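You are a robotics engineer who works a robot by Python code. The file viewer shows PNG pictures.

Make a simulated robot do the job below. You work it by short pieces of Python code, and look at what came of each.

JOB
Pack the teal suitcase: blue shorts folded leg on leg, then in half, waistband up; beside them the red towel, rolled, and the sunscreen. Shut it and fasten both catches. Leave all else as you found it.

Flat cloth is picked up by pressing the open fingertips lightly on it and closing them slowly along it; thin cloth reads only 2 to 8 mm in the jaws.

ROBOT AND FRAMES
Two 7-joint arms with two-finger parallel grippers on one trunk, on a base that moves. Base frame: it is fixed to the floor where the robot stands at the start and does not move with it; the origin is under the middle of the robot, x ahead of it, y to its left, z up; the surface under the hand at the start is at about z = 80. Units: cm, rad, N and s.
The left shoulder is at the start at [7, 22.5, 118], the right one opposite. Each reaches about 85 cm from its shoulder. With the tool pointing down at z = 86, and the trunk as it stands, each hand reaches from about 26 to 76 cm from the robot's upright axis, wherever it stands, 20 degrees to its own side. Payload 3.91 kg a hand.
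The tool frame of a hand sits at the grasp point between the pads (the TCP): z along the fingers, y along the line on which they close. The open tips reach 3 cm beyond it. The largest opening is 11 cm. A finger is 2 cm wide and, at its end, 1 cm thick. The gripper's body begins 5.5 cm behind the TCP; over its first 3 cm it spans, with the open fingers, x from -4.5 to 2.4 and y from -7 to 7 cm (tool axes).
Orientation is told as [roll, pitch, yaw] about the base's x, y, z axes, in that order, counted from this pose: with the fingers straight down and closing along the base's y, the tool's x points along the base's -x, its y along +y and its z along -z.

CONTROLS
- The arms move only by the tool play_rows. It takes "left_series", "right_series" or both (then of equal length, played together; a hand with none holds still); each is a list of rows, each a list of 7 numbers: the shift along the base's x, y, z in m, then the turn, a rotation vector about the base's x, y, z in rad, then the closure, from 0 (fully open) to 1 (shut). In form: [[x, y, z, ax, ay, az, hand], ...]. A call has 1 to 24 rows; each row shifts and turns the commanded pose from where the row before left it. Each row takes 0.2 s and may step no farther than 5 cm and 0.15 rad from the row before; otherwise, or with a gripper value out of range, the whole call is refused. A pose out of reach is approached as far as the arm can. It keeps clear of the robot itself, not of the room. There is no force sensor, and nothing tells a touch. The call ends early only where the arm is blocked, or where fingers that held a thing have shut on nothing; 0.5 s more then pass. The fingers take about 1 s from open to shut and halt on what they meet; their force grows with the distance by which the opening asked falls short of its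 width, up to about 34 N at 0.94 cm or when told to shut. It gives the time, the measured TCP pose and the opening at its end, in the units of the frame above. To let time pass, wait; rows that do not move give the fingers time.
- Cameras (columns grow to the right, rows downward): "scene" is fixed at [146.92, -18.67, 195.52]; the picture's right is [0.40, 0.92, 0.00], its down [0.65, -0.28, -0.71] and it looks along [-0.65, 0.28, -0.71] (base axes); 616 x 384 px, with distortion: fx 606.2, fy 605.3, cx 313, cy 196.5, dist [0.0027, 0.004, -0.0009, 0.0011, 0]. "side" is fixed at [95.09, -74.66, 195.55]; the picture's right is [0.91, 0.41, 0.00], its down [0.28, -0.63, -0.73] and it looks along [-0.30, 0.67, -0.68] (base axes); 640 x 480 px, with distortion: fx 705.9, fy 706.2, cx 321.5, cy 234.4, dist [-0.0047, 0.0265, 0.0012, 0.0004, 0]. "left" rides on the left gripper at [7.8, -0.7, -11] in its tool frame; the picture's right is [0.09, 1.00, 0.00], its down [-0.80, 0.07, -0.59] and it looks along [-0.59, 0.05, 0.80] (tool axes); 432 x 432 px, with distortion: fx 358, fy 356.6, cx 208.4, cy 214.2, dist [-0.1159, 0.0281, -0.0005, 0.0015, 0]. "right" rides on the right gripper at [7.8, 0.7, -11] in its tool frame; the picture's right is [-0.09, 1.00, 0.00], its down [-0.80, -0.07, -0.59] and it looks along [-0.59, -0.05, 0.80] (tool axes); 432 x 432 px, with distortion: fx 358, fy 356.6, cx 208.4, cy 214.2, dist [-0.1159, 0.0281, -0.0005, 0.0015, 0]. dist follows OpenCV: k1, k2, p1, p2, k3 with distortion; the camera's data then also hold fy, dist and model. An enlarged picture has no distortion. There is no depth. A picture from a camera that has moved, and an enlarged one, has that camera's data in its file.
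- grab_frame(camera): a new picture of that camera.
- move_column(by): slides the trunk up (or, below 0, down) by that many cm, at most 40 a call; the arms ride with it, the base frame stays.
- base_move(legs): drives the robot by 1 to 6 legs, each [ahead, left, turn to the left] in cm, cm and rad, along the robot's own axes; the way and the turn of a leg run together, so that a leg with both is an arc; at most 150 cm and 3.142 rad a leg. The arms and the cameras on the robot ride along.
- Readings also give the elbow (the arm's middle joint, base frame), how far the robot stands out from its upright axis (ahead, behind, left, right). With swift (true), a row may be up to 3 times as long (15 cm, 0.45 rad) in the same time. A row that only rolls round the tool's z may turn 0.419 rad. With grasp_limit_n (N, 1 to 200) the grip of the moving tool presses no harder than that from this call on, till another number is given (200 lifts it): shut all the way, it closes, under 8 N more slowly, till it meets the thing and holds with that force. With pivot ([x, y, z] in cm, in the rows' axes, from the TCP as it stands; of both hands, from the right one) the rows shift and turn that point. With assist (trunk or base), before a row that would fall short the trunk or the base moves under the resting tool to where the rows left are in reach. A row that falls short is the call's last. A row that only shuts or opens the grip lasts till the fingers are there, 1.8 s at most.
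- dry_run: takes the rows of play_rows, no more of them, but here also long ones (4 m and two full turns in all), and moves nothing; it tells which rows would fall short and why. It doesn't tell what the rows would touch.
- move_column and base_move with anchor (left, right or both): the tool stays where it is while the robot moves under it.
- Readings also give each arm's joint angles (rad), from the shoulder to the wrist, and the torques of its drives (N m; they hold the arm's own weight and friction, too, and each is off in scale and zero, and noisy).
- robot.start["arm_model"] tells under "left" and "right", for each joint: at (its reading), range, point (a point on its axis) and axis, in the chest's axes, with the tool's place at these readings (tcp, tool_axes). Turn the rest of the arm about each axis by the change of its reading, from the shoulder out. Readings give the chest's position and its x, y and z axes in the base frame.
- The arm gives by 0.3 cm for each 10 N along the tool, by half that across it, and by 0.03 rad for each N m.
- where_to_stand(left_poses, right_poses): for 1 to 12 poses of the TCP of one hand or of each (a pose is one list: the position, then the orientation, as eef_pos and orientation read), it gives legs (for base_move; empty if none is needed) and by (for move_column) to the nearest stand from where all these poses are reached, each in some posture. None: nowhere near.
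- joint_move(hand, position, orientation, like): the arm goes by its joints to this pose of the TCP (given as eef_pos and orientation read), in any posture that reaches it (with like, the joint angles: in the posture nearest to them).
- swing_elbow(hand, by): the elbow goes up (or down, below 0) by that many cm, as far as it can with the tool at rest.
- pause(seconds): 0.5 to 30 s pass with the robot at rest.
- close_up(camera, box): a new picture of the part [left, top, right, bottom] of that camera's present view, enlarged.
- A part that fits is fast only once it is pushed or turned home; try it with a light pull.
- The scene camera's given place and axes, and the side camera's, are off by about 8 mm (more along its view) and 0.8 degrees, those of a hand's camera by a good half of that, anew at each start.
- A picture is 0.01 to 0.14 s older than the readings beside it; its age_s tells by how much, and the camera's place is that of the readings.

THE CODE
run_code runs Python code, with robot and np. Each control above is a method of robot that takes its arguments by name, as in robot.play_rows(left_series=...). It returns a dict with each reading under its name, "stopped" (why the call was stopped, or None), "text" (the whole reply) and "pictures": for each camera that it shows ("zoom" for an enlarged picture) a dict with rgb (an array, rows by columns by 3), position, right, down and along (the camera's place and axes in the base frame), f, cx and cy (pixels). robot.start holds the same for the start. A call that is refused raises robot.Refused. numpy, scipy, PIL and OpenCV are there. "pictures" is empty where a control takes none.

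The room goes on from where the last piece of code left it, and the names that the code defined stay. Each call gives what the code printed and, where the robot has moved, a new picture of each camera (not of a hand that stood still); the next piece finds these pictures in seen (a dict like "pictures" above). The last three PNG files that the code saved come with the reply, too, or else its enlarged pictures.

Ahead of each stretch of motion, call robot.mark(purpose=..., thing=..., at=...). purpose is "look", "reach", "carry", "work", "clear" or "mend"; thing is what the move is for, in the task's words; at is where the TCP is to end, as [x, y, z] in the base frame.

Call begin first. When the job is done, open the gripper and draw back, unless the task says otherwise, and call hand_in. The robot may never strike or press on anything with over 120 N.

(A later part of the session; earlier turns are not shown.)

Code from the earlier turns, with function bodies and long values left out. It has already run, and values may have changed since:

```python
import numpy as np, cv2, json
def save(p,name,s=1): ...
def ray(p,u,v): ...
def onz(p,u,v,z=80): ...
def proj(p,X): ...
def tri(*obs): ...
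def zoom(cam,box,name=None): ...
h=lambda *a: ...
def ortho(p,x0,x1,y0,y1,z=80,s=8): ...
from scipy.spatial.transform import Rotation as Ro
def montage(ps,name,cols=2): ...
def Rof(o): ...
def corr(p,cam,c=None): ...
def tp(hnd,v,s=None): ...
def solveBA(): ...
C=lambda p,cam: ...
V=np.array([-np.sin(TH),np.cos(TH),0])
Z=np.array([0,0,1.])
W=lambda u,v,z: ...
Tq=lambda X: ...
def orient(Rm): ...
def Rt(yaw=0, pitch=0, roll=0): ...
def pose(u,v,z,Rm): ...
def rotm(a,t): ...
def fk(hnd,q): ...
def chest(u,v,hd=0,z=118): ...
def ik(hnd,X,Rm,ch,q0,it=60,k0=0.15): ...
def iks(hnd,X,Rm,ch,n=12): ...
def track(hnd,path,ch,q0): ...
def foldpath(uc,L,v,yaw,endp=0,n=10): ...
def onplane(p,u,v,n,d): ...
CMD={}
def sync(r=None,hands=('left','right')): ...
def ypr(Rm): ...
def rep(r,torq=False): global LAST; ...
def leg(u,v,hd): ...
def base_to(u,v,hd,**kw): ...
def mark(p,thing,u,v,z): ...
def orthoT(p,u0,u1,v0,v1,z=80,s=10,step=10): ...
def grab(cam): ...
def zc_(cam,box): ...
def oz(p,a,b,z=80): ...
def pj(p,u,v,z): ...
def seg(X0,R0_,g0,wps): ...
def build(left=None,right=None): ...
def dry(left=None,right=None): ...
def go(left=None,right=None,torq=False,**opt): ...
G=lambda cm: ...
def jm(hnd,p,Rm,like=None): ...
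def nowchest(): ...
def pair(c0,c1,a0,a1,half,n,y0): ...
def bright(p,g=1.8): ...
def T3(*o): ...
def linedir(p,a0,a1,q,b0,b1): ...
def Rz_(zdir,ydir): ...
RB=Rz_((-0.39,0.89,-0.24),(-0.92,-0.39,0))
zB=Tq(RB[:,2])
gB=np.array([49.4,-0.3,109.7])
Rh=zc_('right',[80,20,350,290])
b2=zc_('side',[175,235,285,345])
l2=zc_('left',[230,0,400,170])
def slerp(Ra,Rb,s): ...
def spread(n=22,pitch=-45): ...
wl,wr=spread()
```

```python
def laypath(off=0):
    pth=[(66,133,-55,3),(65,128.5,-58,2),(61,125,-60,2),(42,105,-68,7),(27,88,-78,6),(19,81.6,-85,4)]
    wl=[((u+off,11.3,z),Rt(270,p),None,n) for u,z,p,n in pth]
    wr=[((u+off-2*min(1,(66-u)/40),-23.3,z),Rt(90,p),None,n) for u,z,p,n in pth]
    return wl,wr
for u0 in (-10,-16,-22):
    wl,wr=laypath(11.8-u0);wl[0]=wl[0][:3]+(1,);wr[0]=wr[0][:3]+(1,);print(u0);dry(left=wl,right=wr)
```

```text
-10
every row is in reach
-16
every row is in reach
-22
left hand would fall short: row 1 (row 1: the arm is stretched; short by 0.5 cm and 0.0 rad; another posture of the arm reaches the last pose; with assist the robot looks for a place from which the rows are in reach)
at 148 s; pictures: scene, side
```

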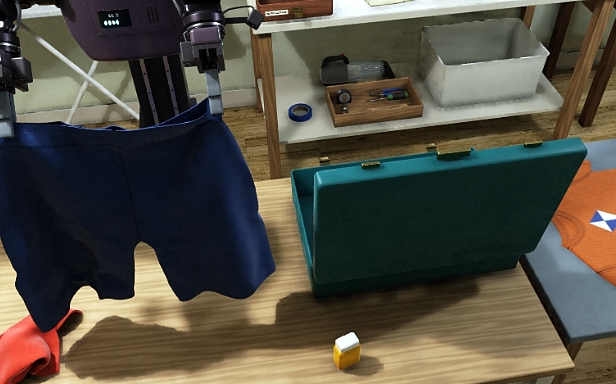

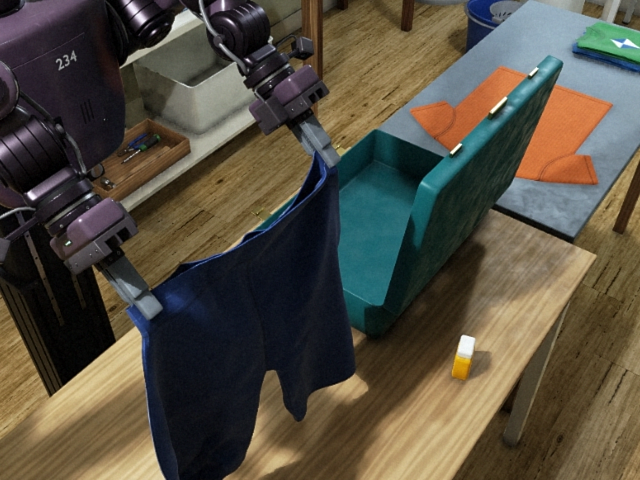

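```python
mark('mend','blue shorts',61.8,-22.6,137)
r=base_to(-14,-4.8,0,anchor='both')
wl,wr=laypath()
dry(left=wl,right=wr)
```

```text
L uvz [ 61.99  10.92 137.  ] ypr [-89.9 -44.8   0.5] gap 0.56 err [0. 0. 0.] q [ 2.14  0.32 -2.16  1.13 -0.89  0.07  0.89] elb [ 18.  26. 157.]
R uvz [ 61.85 -22.61 137.07] ypr [ 90.3 -45.3   0.2] gap 0.31 err [0. 0. 0.] q [ 2.    0.45 -1.85  1.12 -1.03 -0.11  0.68] elb [ 19. -39. 153.]
t 154.1 base [-13.67  -5.01] -0.1 chest z 142.0
every row is in reach
at 154 s; pictures: scene, side
```

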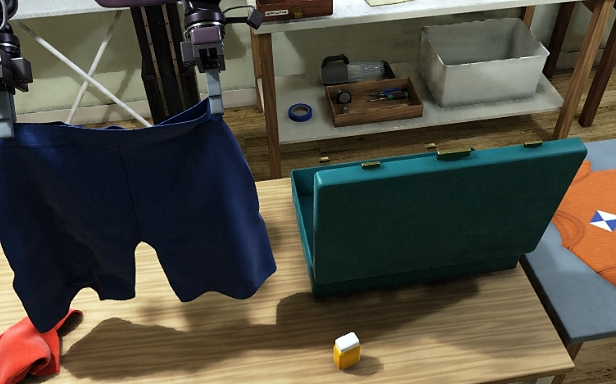

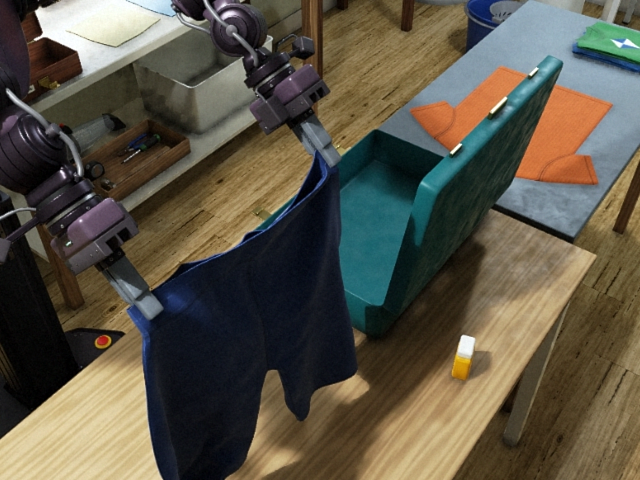

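```python
mark('mend','blue shorts',17,-23.3,81.6)
r=go(left=wl,right=wr)
a=zc_('scene',[20,150,320,350]);save(bright(a,1.3),'a.png',2)
```

```text
L uvz [18.81 11.28 81.64] ypr [-93.6 -85.2  -3.4] gap 0.56 err [-0.19 -0.02  0.04] q [-0.06  0.06 -1.32  0.41  1.44  0.23 -0.38] elb [ -8.  18. 112.]
R uvz [ 16.89 -23.28  81.58] ypr [ 92.1 -85.    2.2] gap 0.31 err [-0.11  0.02 -0.02] q [-0.15  0.13 -1.15  0.55  1.4   0.38 -0.44] elb [-10. -29. 112.]
t 159.6 base [-13.67  -5.01] -0.1 chest z 142.0
at 160 s; pictures: scene, right, left, side, a.png
```

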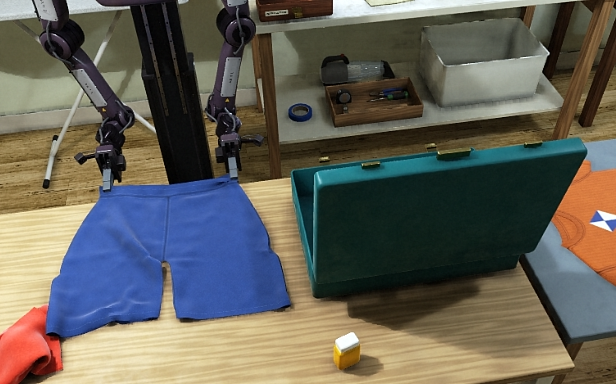

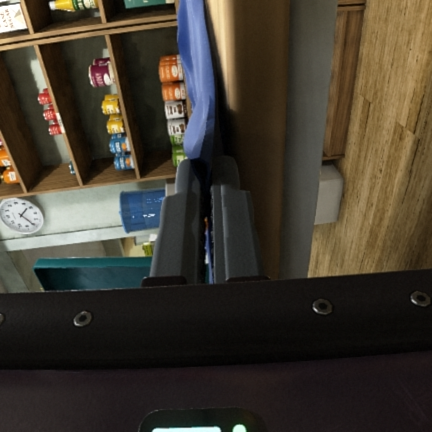

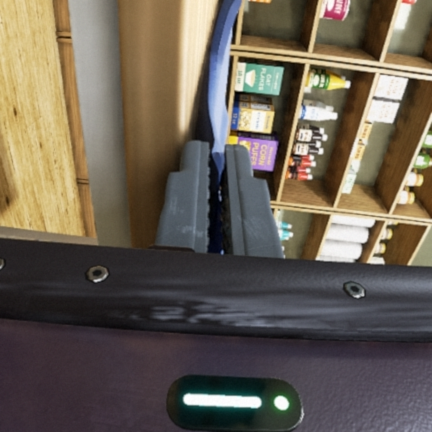

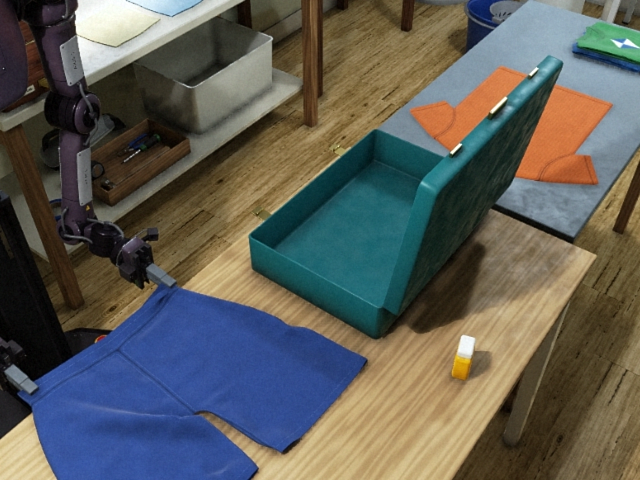

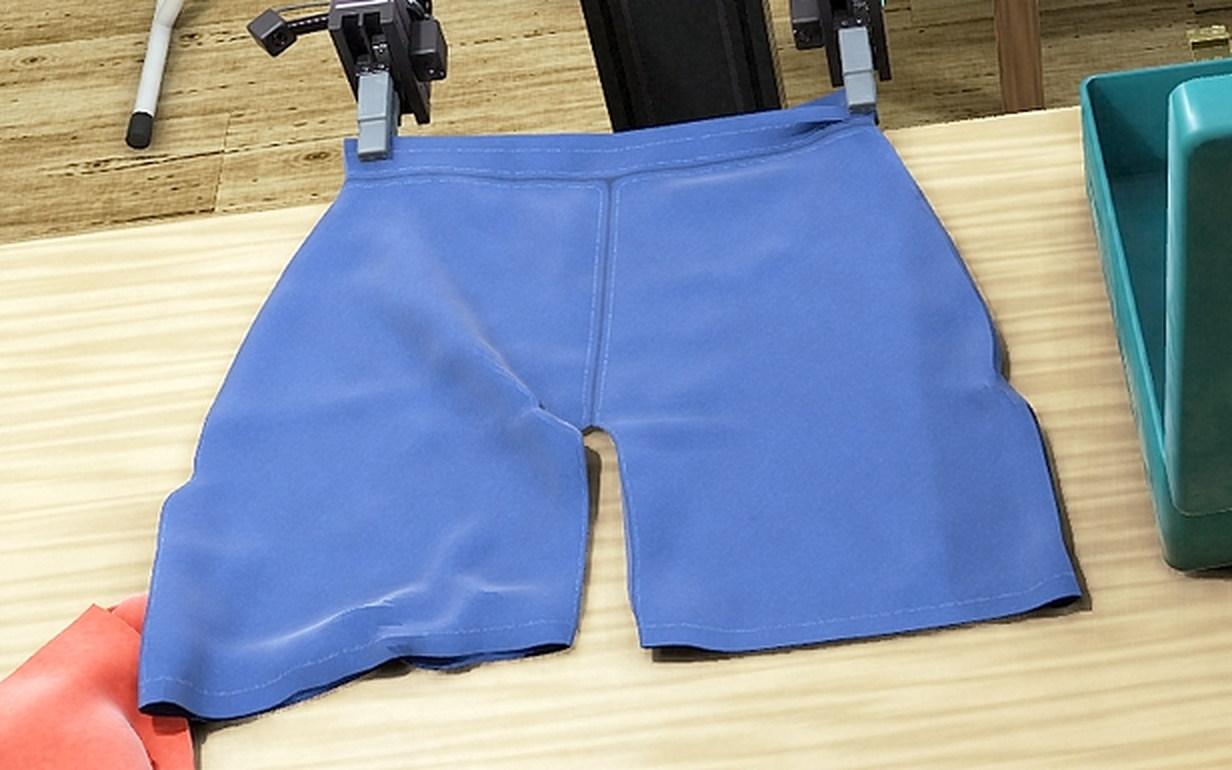

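```python
b=zc_('side',[0,260,220,425]);save(orthoT(a,10,75,-40,30,z=81,s=14),'o1.png');save(b,'b.png',2)
def foldB(rollmax,vend=10.0,zend=83,n=16):
    wr=[]
    for i in range(1,n+1):
        s=i/n;t=np.pi*s
        vc=(-23.3+vend)/2;rad=(vend+23.3)/2
        wr.append(((17,vc-rad*np.cos(t),81.6+(zend-81.6)*s+13.5*np.sin(t)),Rt(90,-85-5*s,-rollmax*s),None,1))
    return wr
wl=[(None,None,G(4.5),3),((13,11.3,81.6),None,None,3),((11,29,84),None,None,5)]
for rm in (90,110,130):
    print(rm);dry(left=wl,right=[(None,None,None,4)]+foldB(rm))
```

```text
90
right hand would fall short: row 15, 16, 17, 18, 19, 20 (row 15: the arm would meet the robot's body; short by 3.1 cm and 0.105 rad; no clear posture reaches the last pose from here; it does with the base 0.0 cm ahead and 10.0 to the left and the trunk moved by -15.0; with assist the robot looks for a place from which the rows are in reach)
110
right hand would fall short: row 15, 16, 17, 18, 19, 20 (row 15: the arm would meet the robot's body; short by 3.1 cm and 0.122 rad; no clear posture reaches the last pose from here; it does with the base 0.0 cm ahead and 10.0 to the left and the trunk moved by -30.0; with assist the robot looks for a place from which the rows are in reach)
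130
right hand would fall short: row 15, 16, 17, 18, 19, 20 (row 15: the arm would meet the robot's body; short by 3.1 cm and 0.14 rad; no clear posture reaches the last pose from here; it does with the base 0.0 cm ahead and 10.0 to the left and the trunk moved by -15.0; with assist the robot looks for a place from which the rows are in reach)
at 160 s; pictures: scene, side, o1.png, b.png
```

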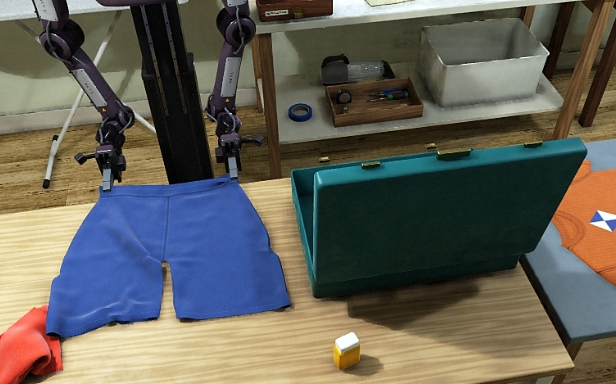

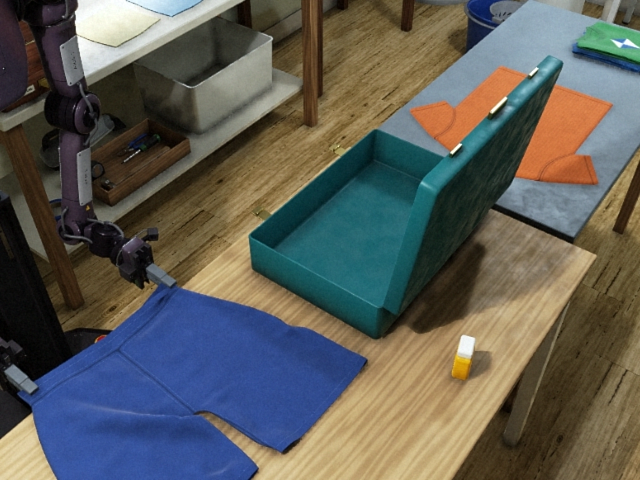

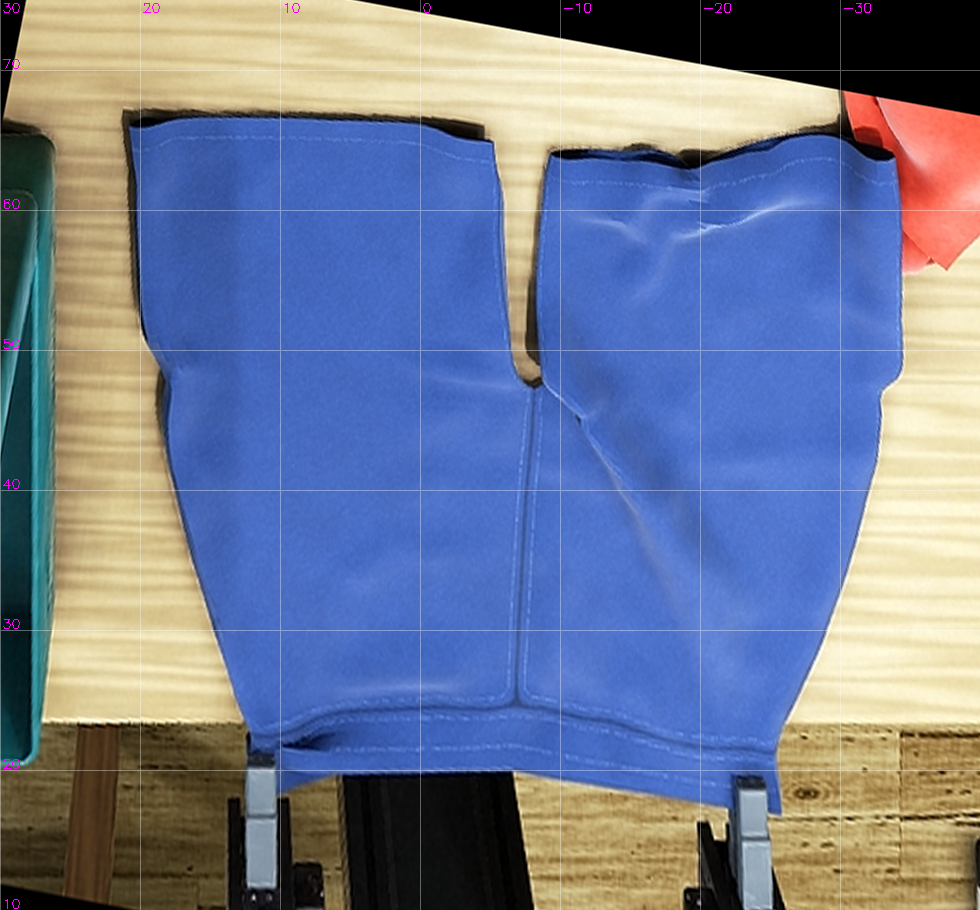

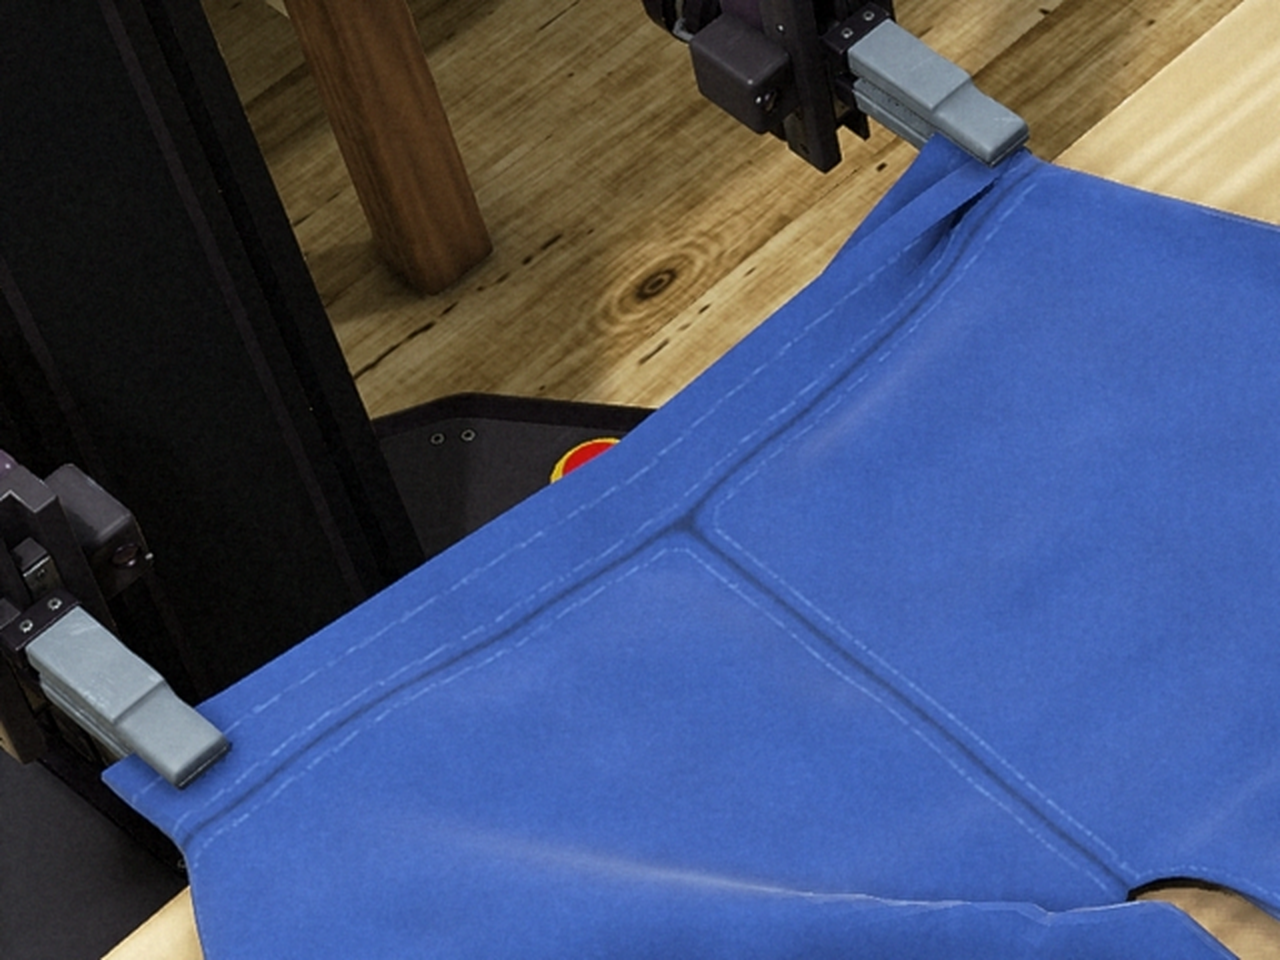

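```python
wl=[((17.3,11.3,81.2),None,None,2),(None,None,G(4.5),3),((11,11.3,81.2),None,None,4),((10,15,83),None,G(6),6)]
wr=[((15.8,-23.3,81.6),None,None,2),(None,None,None,4),((16,-21,87),Rt(90,-86,-22),None,4),((16.3,-14,94),Rt(90,-88,-62),None,5)]
dry(left=wl,right=wr+[((16.3,-9,90),Rt(90,-90,-100),None,4),((16.3,-4,83.5),Rt(90,-90,-120),None,4)])
```

```text
right hand would fall short: row 21, 22, 23 (row 21: the arm would meet the robot's body; short by 1.2 cm and 0.052 rad; the last pose is in reach with the trunk moved by -10.0 cm; with assist the robot looks for a place from which the rows are in reach)
at 160 s; pictures: scene, side
```

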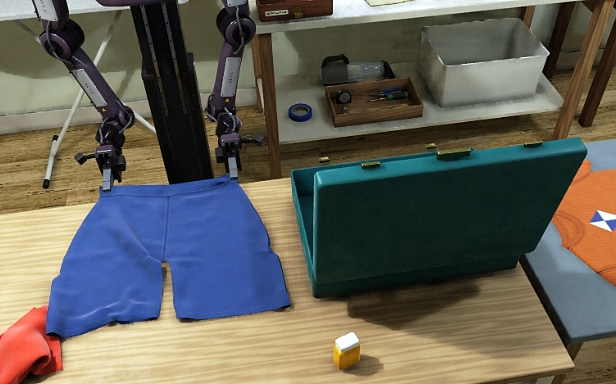

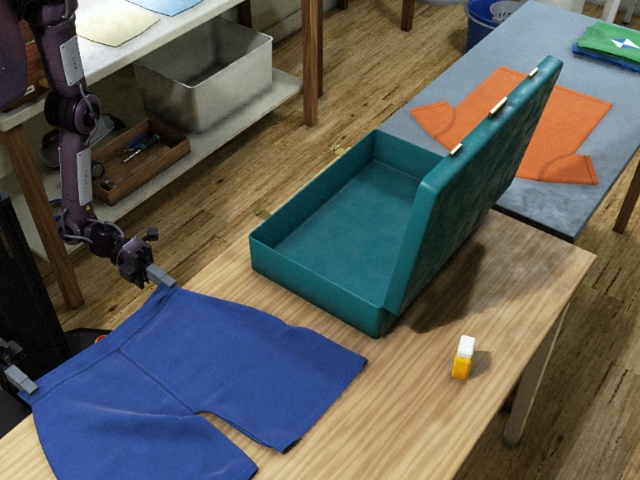

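```python
def Yw(deg,Rm): return rotm(Z,np.radians(deg))@Rm
dry(left=wl+[(None,None,None,8),((12,5,81),None,None,2),((19,-4.5,80.5),Yw(-20,Rt(270,-90)),None,1)][:0],
    right=wr+[((16.3,-9,90),Yw(10,Rt(90,-90,-100)),None,4),((16.3,-5,83.5),Yw(18,Rt(90,-90,-120)),None,4)])
dry(left=[((10,15,83),None,None,2),((12,-2,81),Yw(-20,Rt(270,-90)),None,2),((19,-4.5,80.5),None,None,1)],right=[((10,-21,83),None,None,2),((12,-20,81),Yw(10,Rt(90,-90)),None,2),((19,-19,81),None,None,1)])
```

```text
every row is in reach
every row is in reach
at 160 s; pictures: scene, side
```

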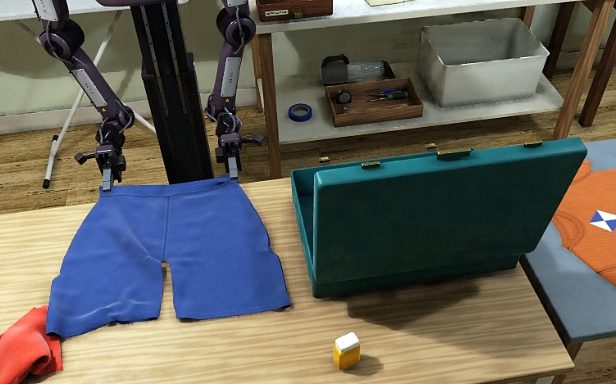

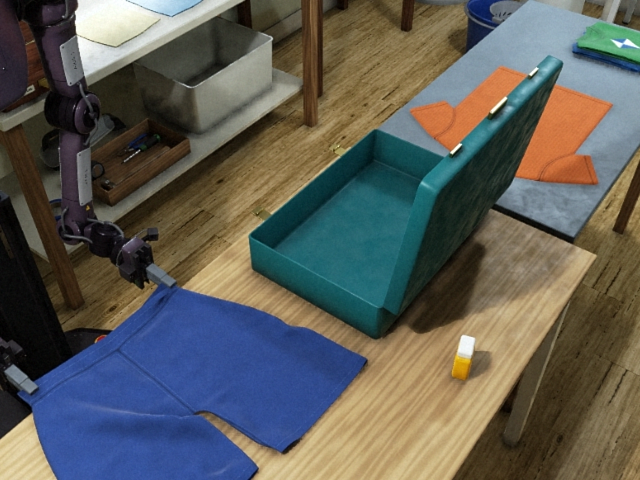

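```python
mark('work','blue shorts',16.3,-14,94)
r=go(left=wl,right=wr)
mark('work','blue shorts',16.3,1,94)
r=base_to(-13.67,10,-0.1)
a=zc_('scene',[60,140,320,340]);save(bright(a,1.3),'a.png',2)
b=zc_('side',[0,230,300,455]);save(bright(b,1.3),'b.png',2)
```

```text
L uvz [ 9.92 15.08 83.01] ypr [-90.9 -85.1  -1. ] gap 6.04 err [-0.08  0.08  0.01] q [-0.38  0.2  -0.91  0.81  1.33  0.62 -0.58] elb [-17.  22. 114.]
R uvz [ 16.2  -14.01  94.02] ypr [ 99.8 -88.1 -52.1] gap 0.31 err [-0.1  -0.01  0.02] q [-0.42  0.25 -1.01  1.41  1.21  0.45 -2.2 ] elb [-18. -33. 115.]
t 164.6 base [-13.67  -5.01] -0.1 chest z 142.02
L uvz [ 9.86 30.05 83.  ] ypr [-90.9 -85.1  -1. ] gap 6.04 err [0. 0. 0.] q [-0.38  0.2  -0.91  0.81  1.33  0.62 -0.58] elb [-17.  37. 114.]
R uvz [16.21  1.03 94.01] ypr [ 85.1 -87.8 -66.9] gap 0.31 err [0. 0. 0.] q [-0.42  0.24 -1.    1.4   1.22  0.45 -2.2 ] elb [-18. -18. 115.]
t 166.6 base [-14.3   10.29] 0.1 chest z 142.02
at 167 s; pictures: scene, right, left, side, a.png, b.png
```

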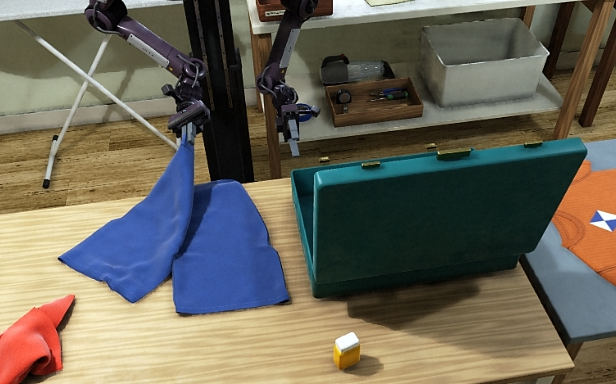

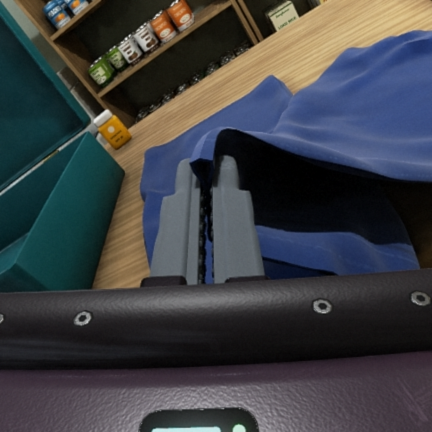

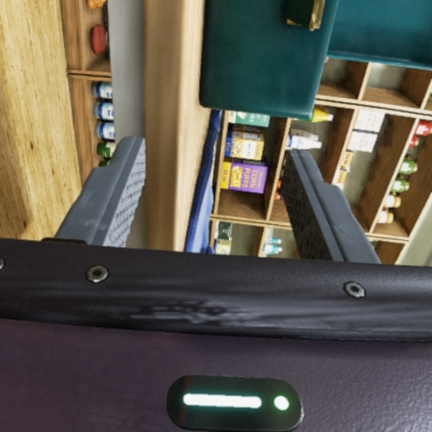

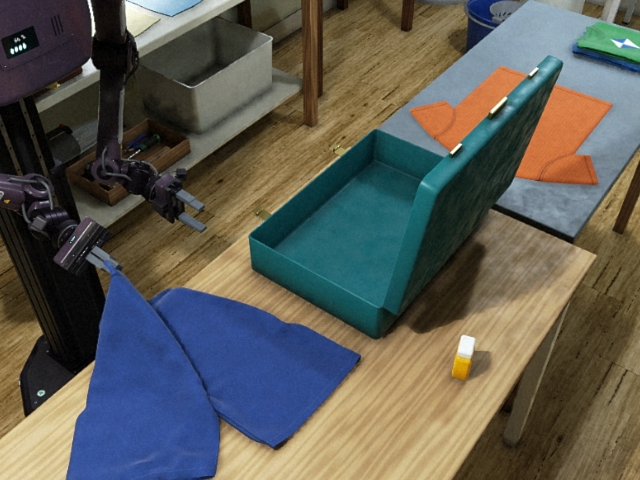

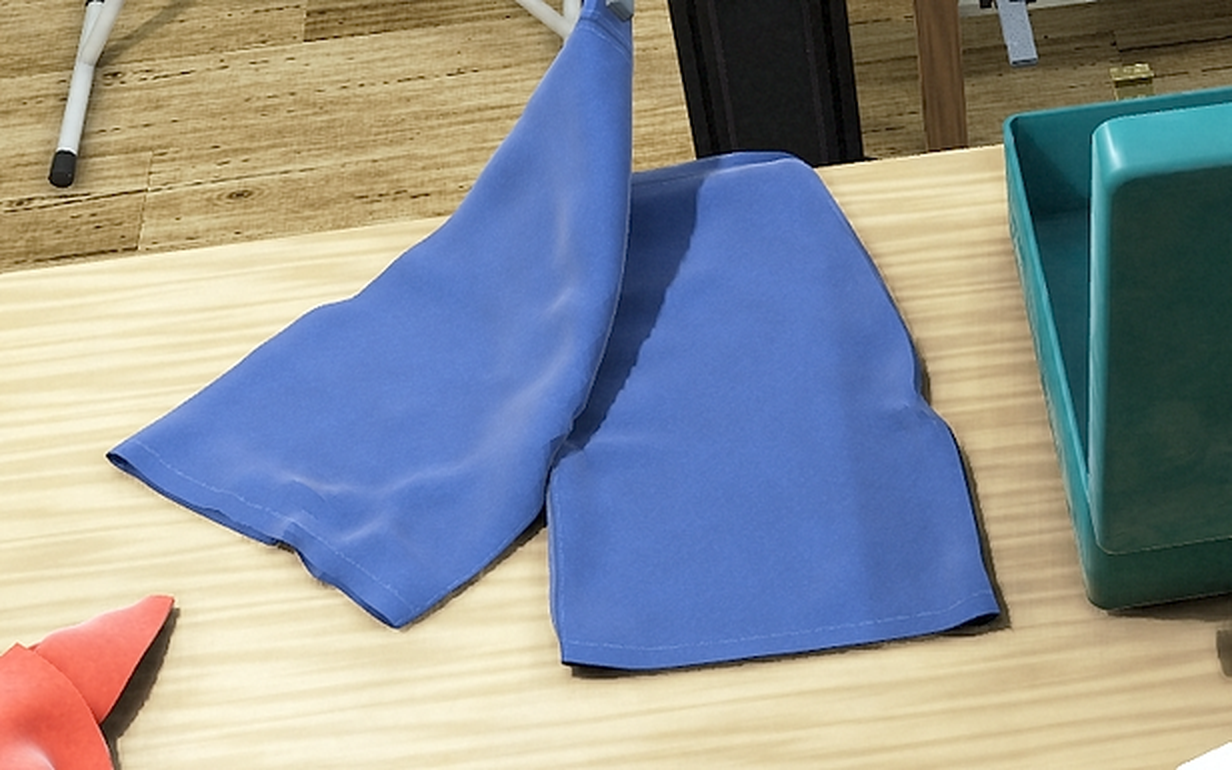

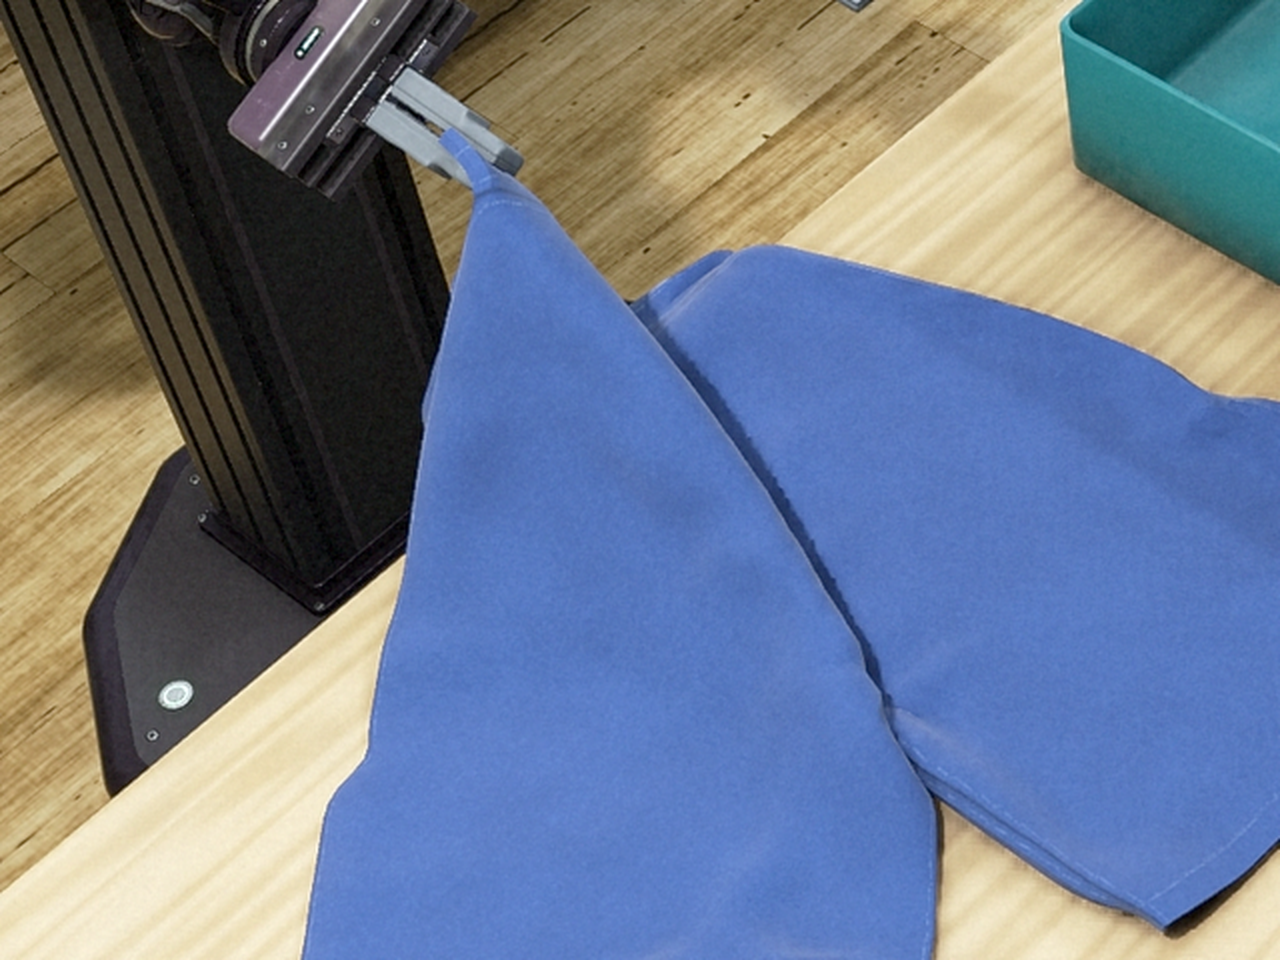

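```python
print('A at edge',T3((a,795,156,2),(b,765,245,2)))
print('U hem out',oz(a,999/2,612/2,80.5),'U hem in',oz(a,562/2,662/2,80.5),'crotch',oz(a,562/2,450/2,80.5),'Lw hem out',oz(a,108/2,456/2,80.5))
Lh=zc_('left',[130,60,330,260]);Rh=zc_('right',[130,100,432,290]);b2=zc_('side',[120,260,220,335]);a2=zc_('scene',[180,160,260,210])
montage([bright(Lh,1.5),bright(Rh,2),bright(b2,1.5),bright(a2,1.5)],'m.png')
```

```text
A at edge (array([23.02, 12.02, 81.89]), [0.08, 0.08])
U hem out [64.09 20.77 80.5 ] U hem in [62.89 -5.33 80.5 ] crotch [46.34 -5.11 80.5 ] Lw hem out [ 41.38 -34.07  80.5 ]
at 167 s; pictures: m.png
```

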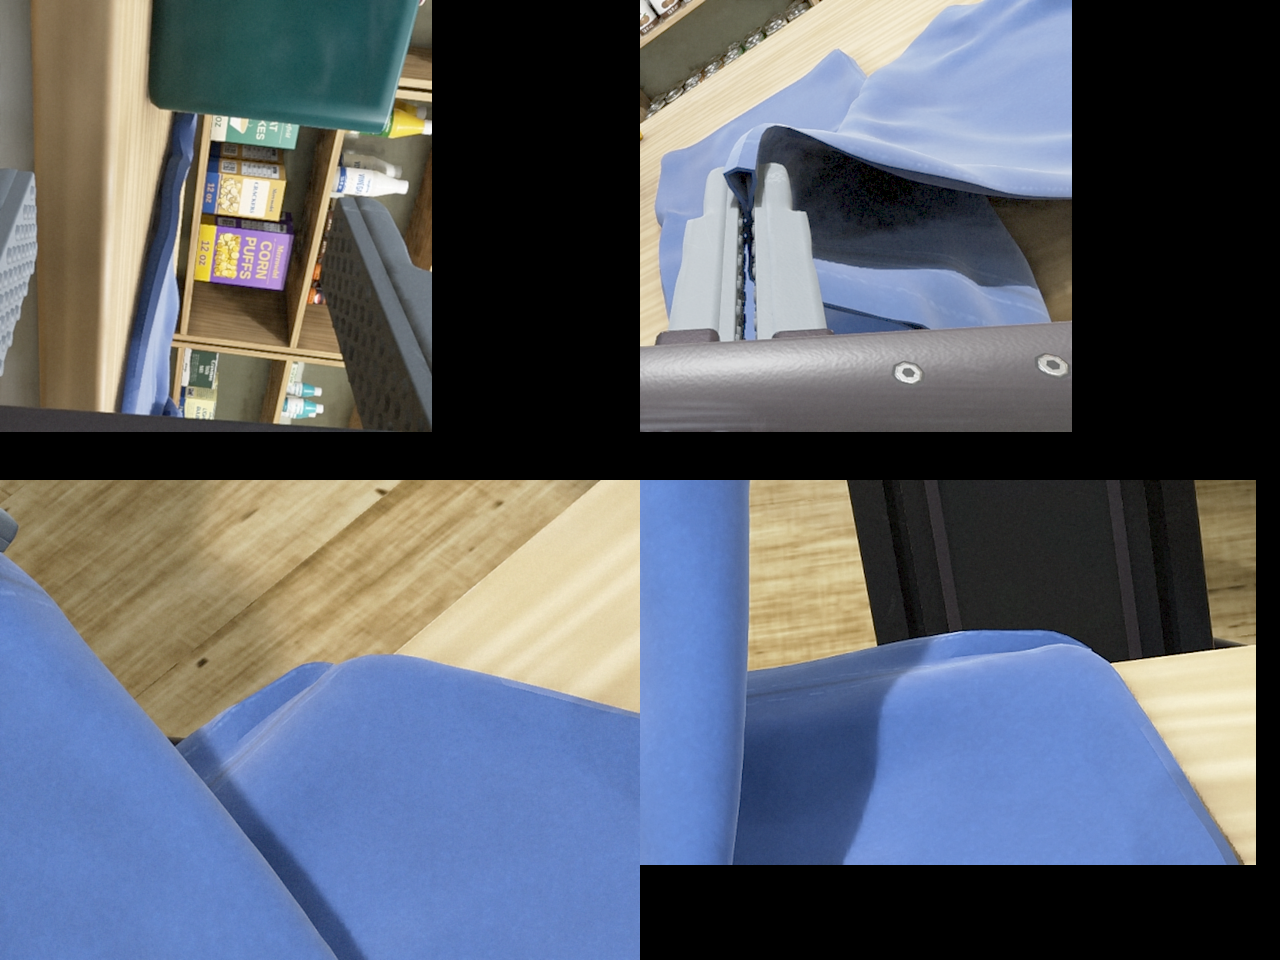

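```python
wr=[((16,6,90),Yw(10,Rt(90,-90,-100)),None,6),((15.7,9.8,83),Yw(18,Rt(90,-90,-120)),None,6)]
wl=[((10,29,81),Yw(-20,Rt(270,-90)),G(9),12)]
dry(left=wl,right=wr)
mark('work','blue shorts',15.7,9.8,83)
r=go(left=wl,right=wr)
Lh=zc_('left',[60,30,400,260]);b2=zc_('side',[70,230,250,365]);a2=zc_('scene',[150,130,290,220])
montage([bright(Lh,1.5),bright(b2,1.5),bright(a2,1.5)],'m.png')
```

```text
every row is in reach
L uvz [ 9.98 28.93 80.96] ypr [179.3 -70.1 -90.9] gap 9.05 err [-0.02 -0.07 -0.04] q [-0.29  0.13 -0.68  0.53  1.09  1.2  -0.6 ] elb [-14.  35. 113.]
R uvz [15.73  9.79 82.97] ypr [-60.4 -71.7  89.8] gap 0.31 err [ 0.03 -0.01 -0.03] q [-0.18 -0.12 -0.92  0.52  1.07  0.9  -2.96] elb [-11.  -7. 113.]
t 170.0 base [-14.3   10.29] 0.1 chest z 142.03
at 170 s; pictures: scene, right, left, side, m.png
```

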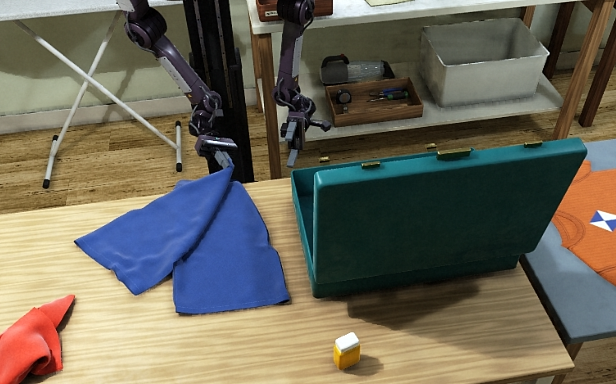

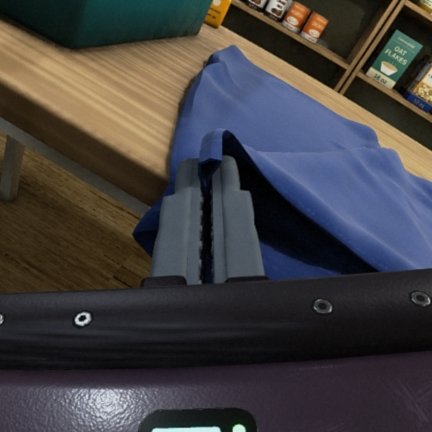

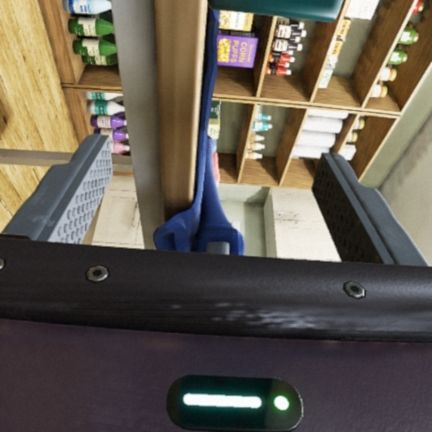

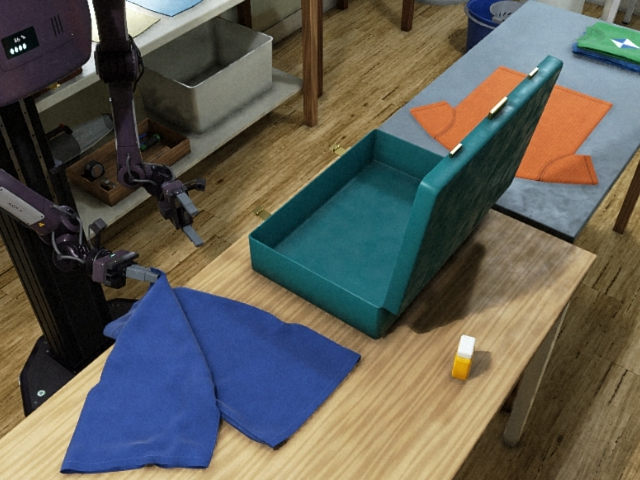

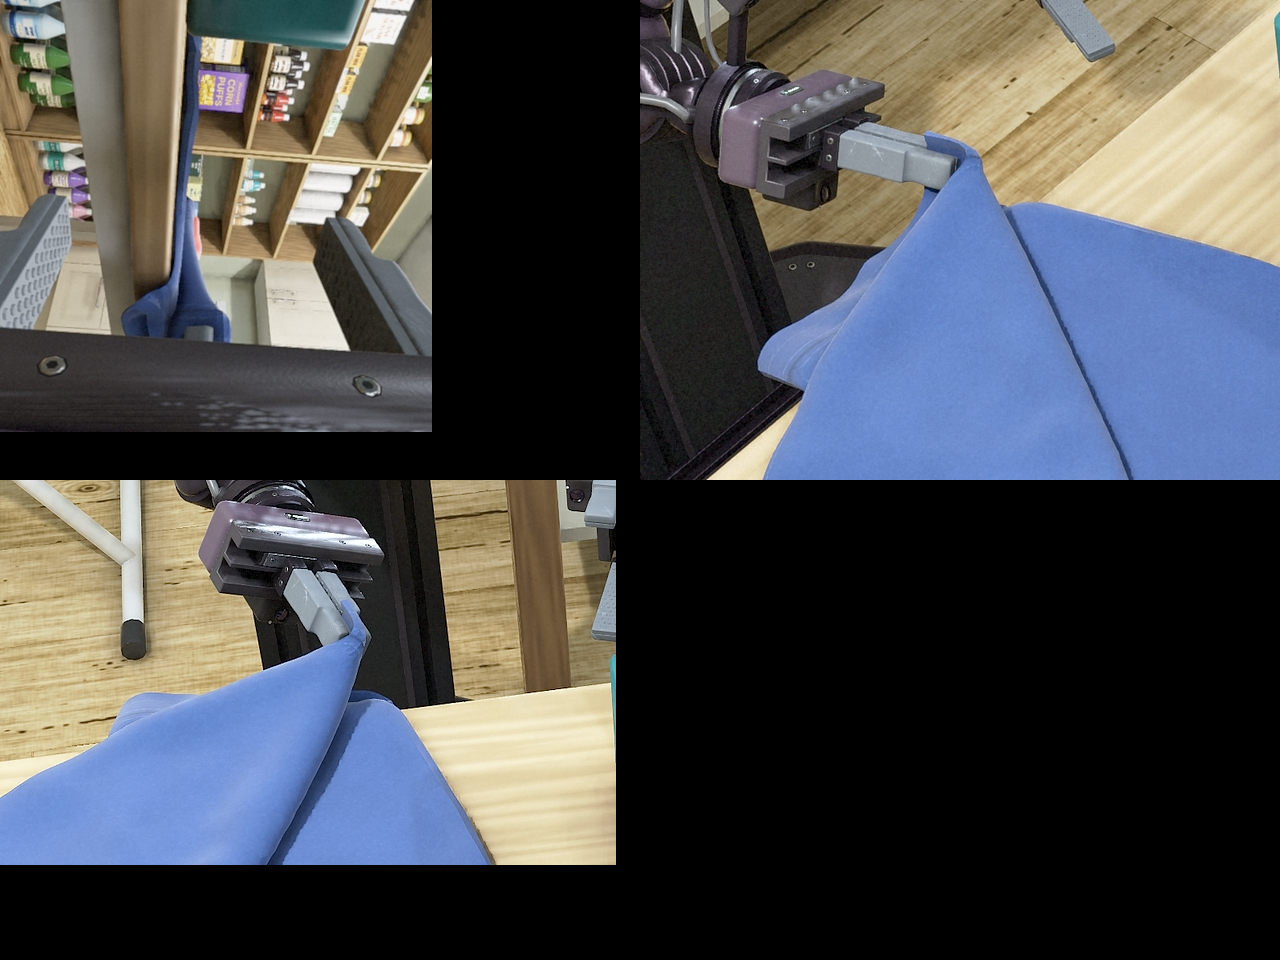

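```python
Rr=CMD['right'][1];zr=Tq(Rr[:,2])
p0=np.array([15.7,10.2,82.2])
wr=[(p0,None,None,1),(None,None,G(3.5),3),(p0-6*zr,None,None,3),((10,-3,90),Rt(90,-88,-55),G(5.5),8),((18,-20,107),Rt(95,-55,-10),None,8),((34,-29,115),Rt(116),None,9)]
dry(right=wr[:3]+[(w[0],w[1],w[2],3) for w in wr[3:]])
```

```text
right hand would fall short: row 1, 2, 3, 4, 5, 6, 7 (row 1: the arm would meet the robot's body; short by 0.9 cm and 0.0 rad; another posture of the arm reaches the last pose; with assist the robot looks for a place from which the rows are in reach)
at 170 s; pictures: scene, side
```

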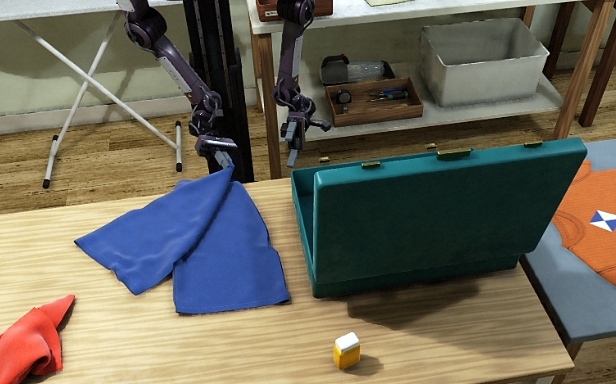

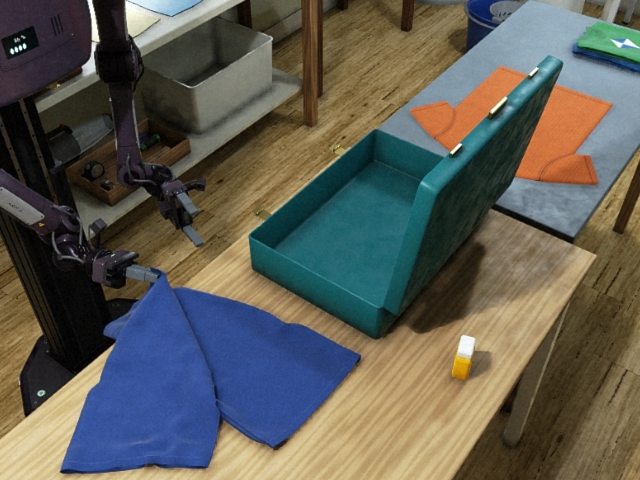

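```python
p0=Tq(CMD['right'][0])
wr=[(None,None,G(3.5),3),(p0-6*zr+np.array([0,-.3,.3]),None,None,3),((10,-3,90),Rt(90,-88,-55),G(5.5),8),((18,-20,107),Rt(95,-55,-10),None,8),((34,-29,115),Rt(116),None,9)]
dry(right=wr[:2]+[(w[0],w[1],w[2],4) for w in wr[2:]])
mark('clear','blue shorts',34,-29,115)
r=go(right=wr)
Lh=zc_('left',[60,30,400,260]);b2=zc_('side',[70,250,250,385]);a2=zc_('scene',[150,140,290,230])
montage([bright(Lh,1.5),bright(b2,1.5),bright(a2,1.5)],'m.png')
```

```text
every row is in reach
L uvz [10.01 28.83 80.98] ypr [179.3 -70.1 -90.9] gap 9.05 err [ 0.01 -0.17 -0.02] q [-0.3   0.13 -0.67  0.53  1.09  1.2  -0.6 ] elb [-14.  35. 113.]
R uvz [ 34.04 -29.   114.85] ypr [115.8   0.2   0.1] gap 5.58 err [ 0.04 -0.   -0.15] q [-0.7   2.45  0.13  1.75 -0.7   0.5   0.36] elb [ 10. -31. 159.]
t 184.2 base [-14.3   10.29] 0.1 chest z 142.05
at 184 s; pictures: scene, right, side, m.png
```

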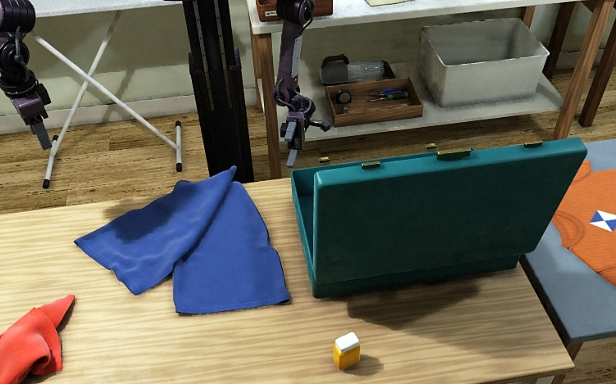

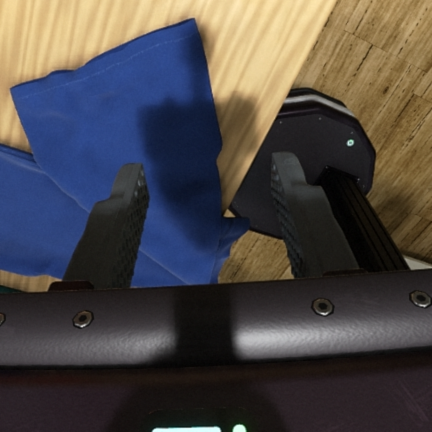

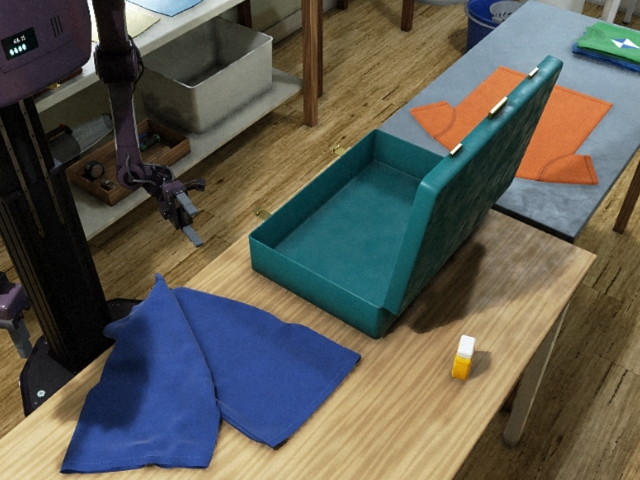

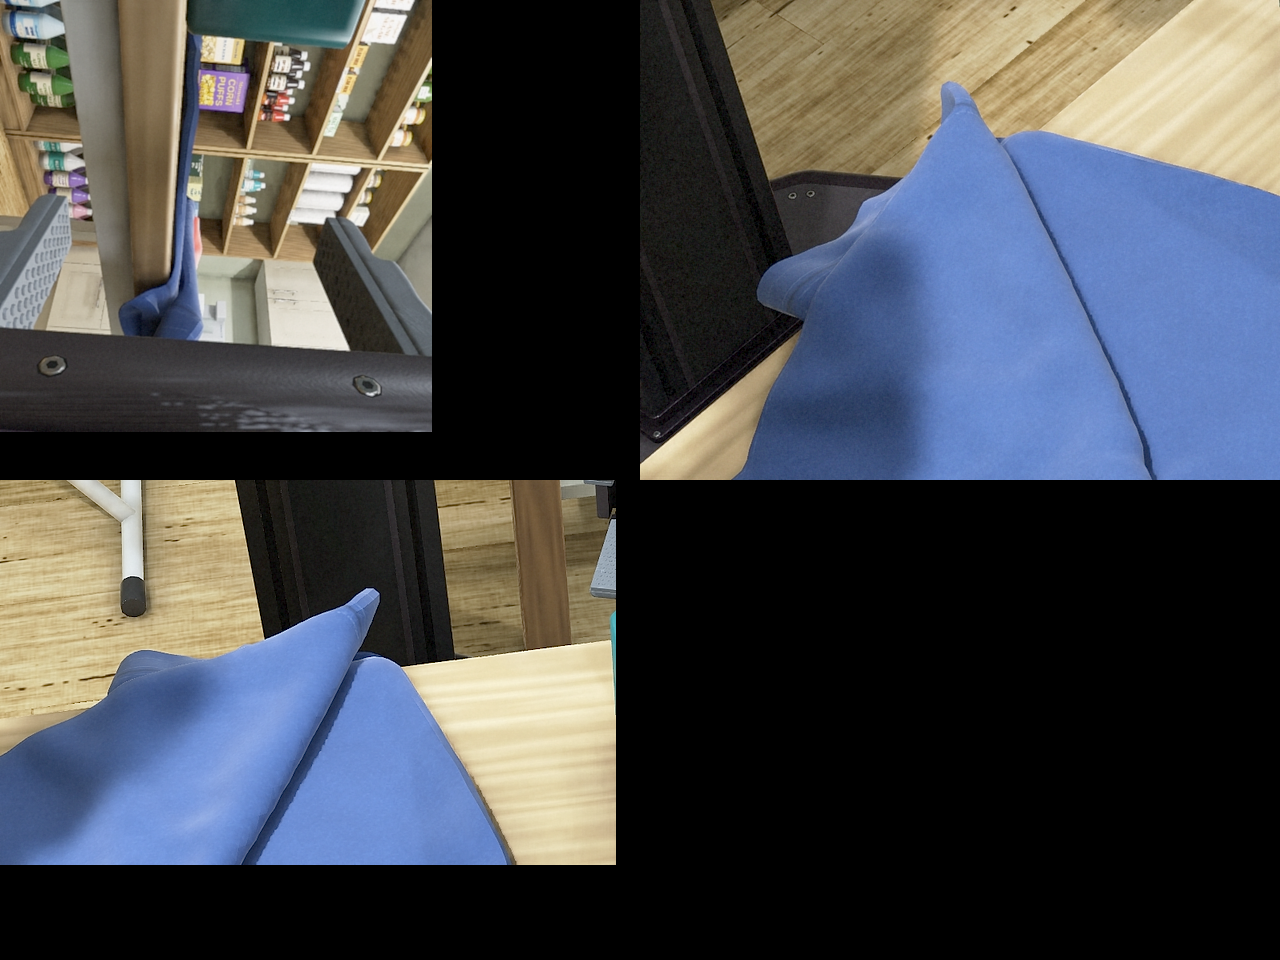

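```python
Rs=C(seen['right'],'right');Ss=C(seen['scene'],'scene');Ds=C(seen['side'],'side')
print('B tip',T3((b2,310,83,1),(a2,372,110,1)))
print('centre',T3((b2,118,295,1),(a2,135,172,1)))
print('hem corner',T3((Rs,195,18,1),(Ss,74,241,1),(Ds,61,472,1)))
print('seam pt',oz(Rs,217,125,80.6),'hem inner',oz(Rs,10,88,80.6))
print('A tip',oz(Lh,125,320,77),[Tq(onplane(Lh,125,322,V,11.5)),Tq(onplane(Lh,165,287,V,11.5)),Tq(onplane(Lh,170,340,V,11.5))])
for zs in (120,114):
  for u0 in (-14.3,-8):
    ch=chest(u0,10.3,0,zs);print(zs,u0)
    q,e,an,P=ik('right',W(38,-26,83),Rt(116),ch,[1.7,.3,-2.1,1.2,-1.1,.3,.3],it=80);print(q,round(e,1),round(an,2),Tq(P[3]))
    for pit in (-50,-65):
        q2,e,an,P=ik('right',W(61,15.5,83.5),Yw(15,Rt(180,pit)),ch,q,it=120);print('   ',pit,q2,round(e,1),round(an,2),Tq(P[3]))
```

```text
B tip (array([16.05, 12.15, 81.53]), [0.11, 0.11])
centre (array([15.76, -4.28, 77.76]), [0.45, 0.45])
hem corner (array([ 36.19, -30.68,  80.48]), [0.08, 0.06, 0.13])
seam pt [ 28.91 -19.39  80.6 ] hem inner [ 55.96 -15.08  80.6 ]
A tip [18.76 10.69 77.  ] [array([18.13, 11.5 , 77.1 ]), array([21.52, 11.5 , 79.88]), array([16.87, 11.5 , 80.52])]
120 -14.3
[ 1.51  0.92 -1.84  1.34 -1.25  0.04 -0.03] 0.0 0.0 [ 12.26 -34.76 118.35]
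    -50 [ 1.14 -0.06 -1.44  0.59 -0.34 -0.45 -1.66] 0.0 0.0 [ 20.02  -8.24 108.06]
    -65 [ 1.05  0.01 -1.57  0.7   0.07 -0.45 -1.73] 0.0 0.0 [ 18.85 -10.38 105.29]
120 -8
[ 1.47  1.12 -1.79  1.63 -1.26 -0.06  0.05] 0.0 0.0 [ 13.68 -38.16 118.19]
    -50 [ 1.09  0.16 -1.48  1.06 -0.34 -0.68 -1.56] 0.0 0.0 [ 25.69 -14.86 106.5 ]
    -65 [ 1.01  0.2  -1.61  1.1   0.15 -0.66 -1.76] 0.0 0.0 [ 24.29 -15.97 104.29]
114 -14.3
[ 1.72  0.94 -1.96  1.42 -1.32  0.13  0.02] 0.0 0.0 [ 11.69 -35.2  116.2 ]
    -50 [ 1.24  0.03 -1.42  0.77 -0.48 -0.54 -1.56] 0.0 0.0 [ 21.23 -10.89 104.6 ]
    -65 [ 1.15  0.12 -1.54  0.93 -0.05 -0.57 -1.68] 0.0 0.0 [ 20.16 -13.58 101.9 ]
114 -8
[ 1.72  1.15 -1.92  1.71 -1.36  0.03  0.1 ] 0.0 0.0 [ 13.02 -38.54 115.52]
    -50 [ 1.19  0.21 -1.44  1.17 -0.52 -0.73 -1.44] 0.0 0.0 [ 26.77 -16.18 103.29]
    -65 [ 1.12  0.27 -1.59  1.27  0.01 -0.76 -1.68] 0.0 0.0 [ 25.48 -18.12 101.2 ]
at 184 s; pictures: none, as the robot has not moved
```

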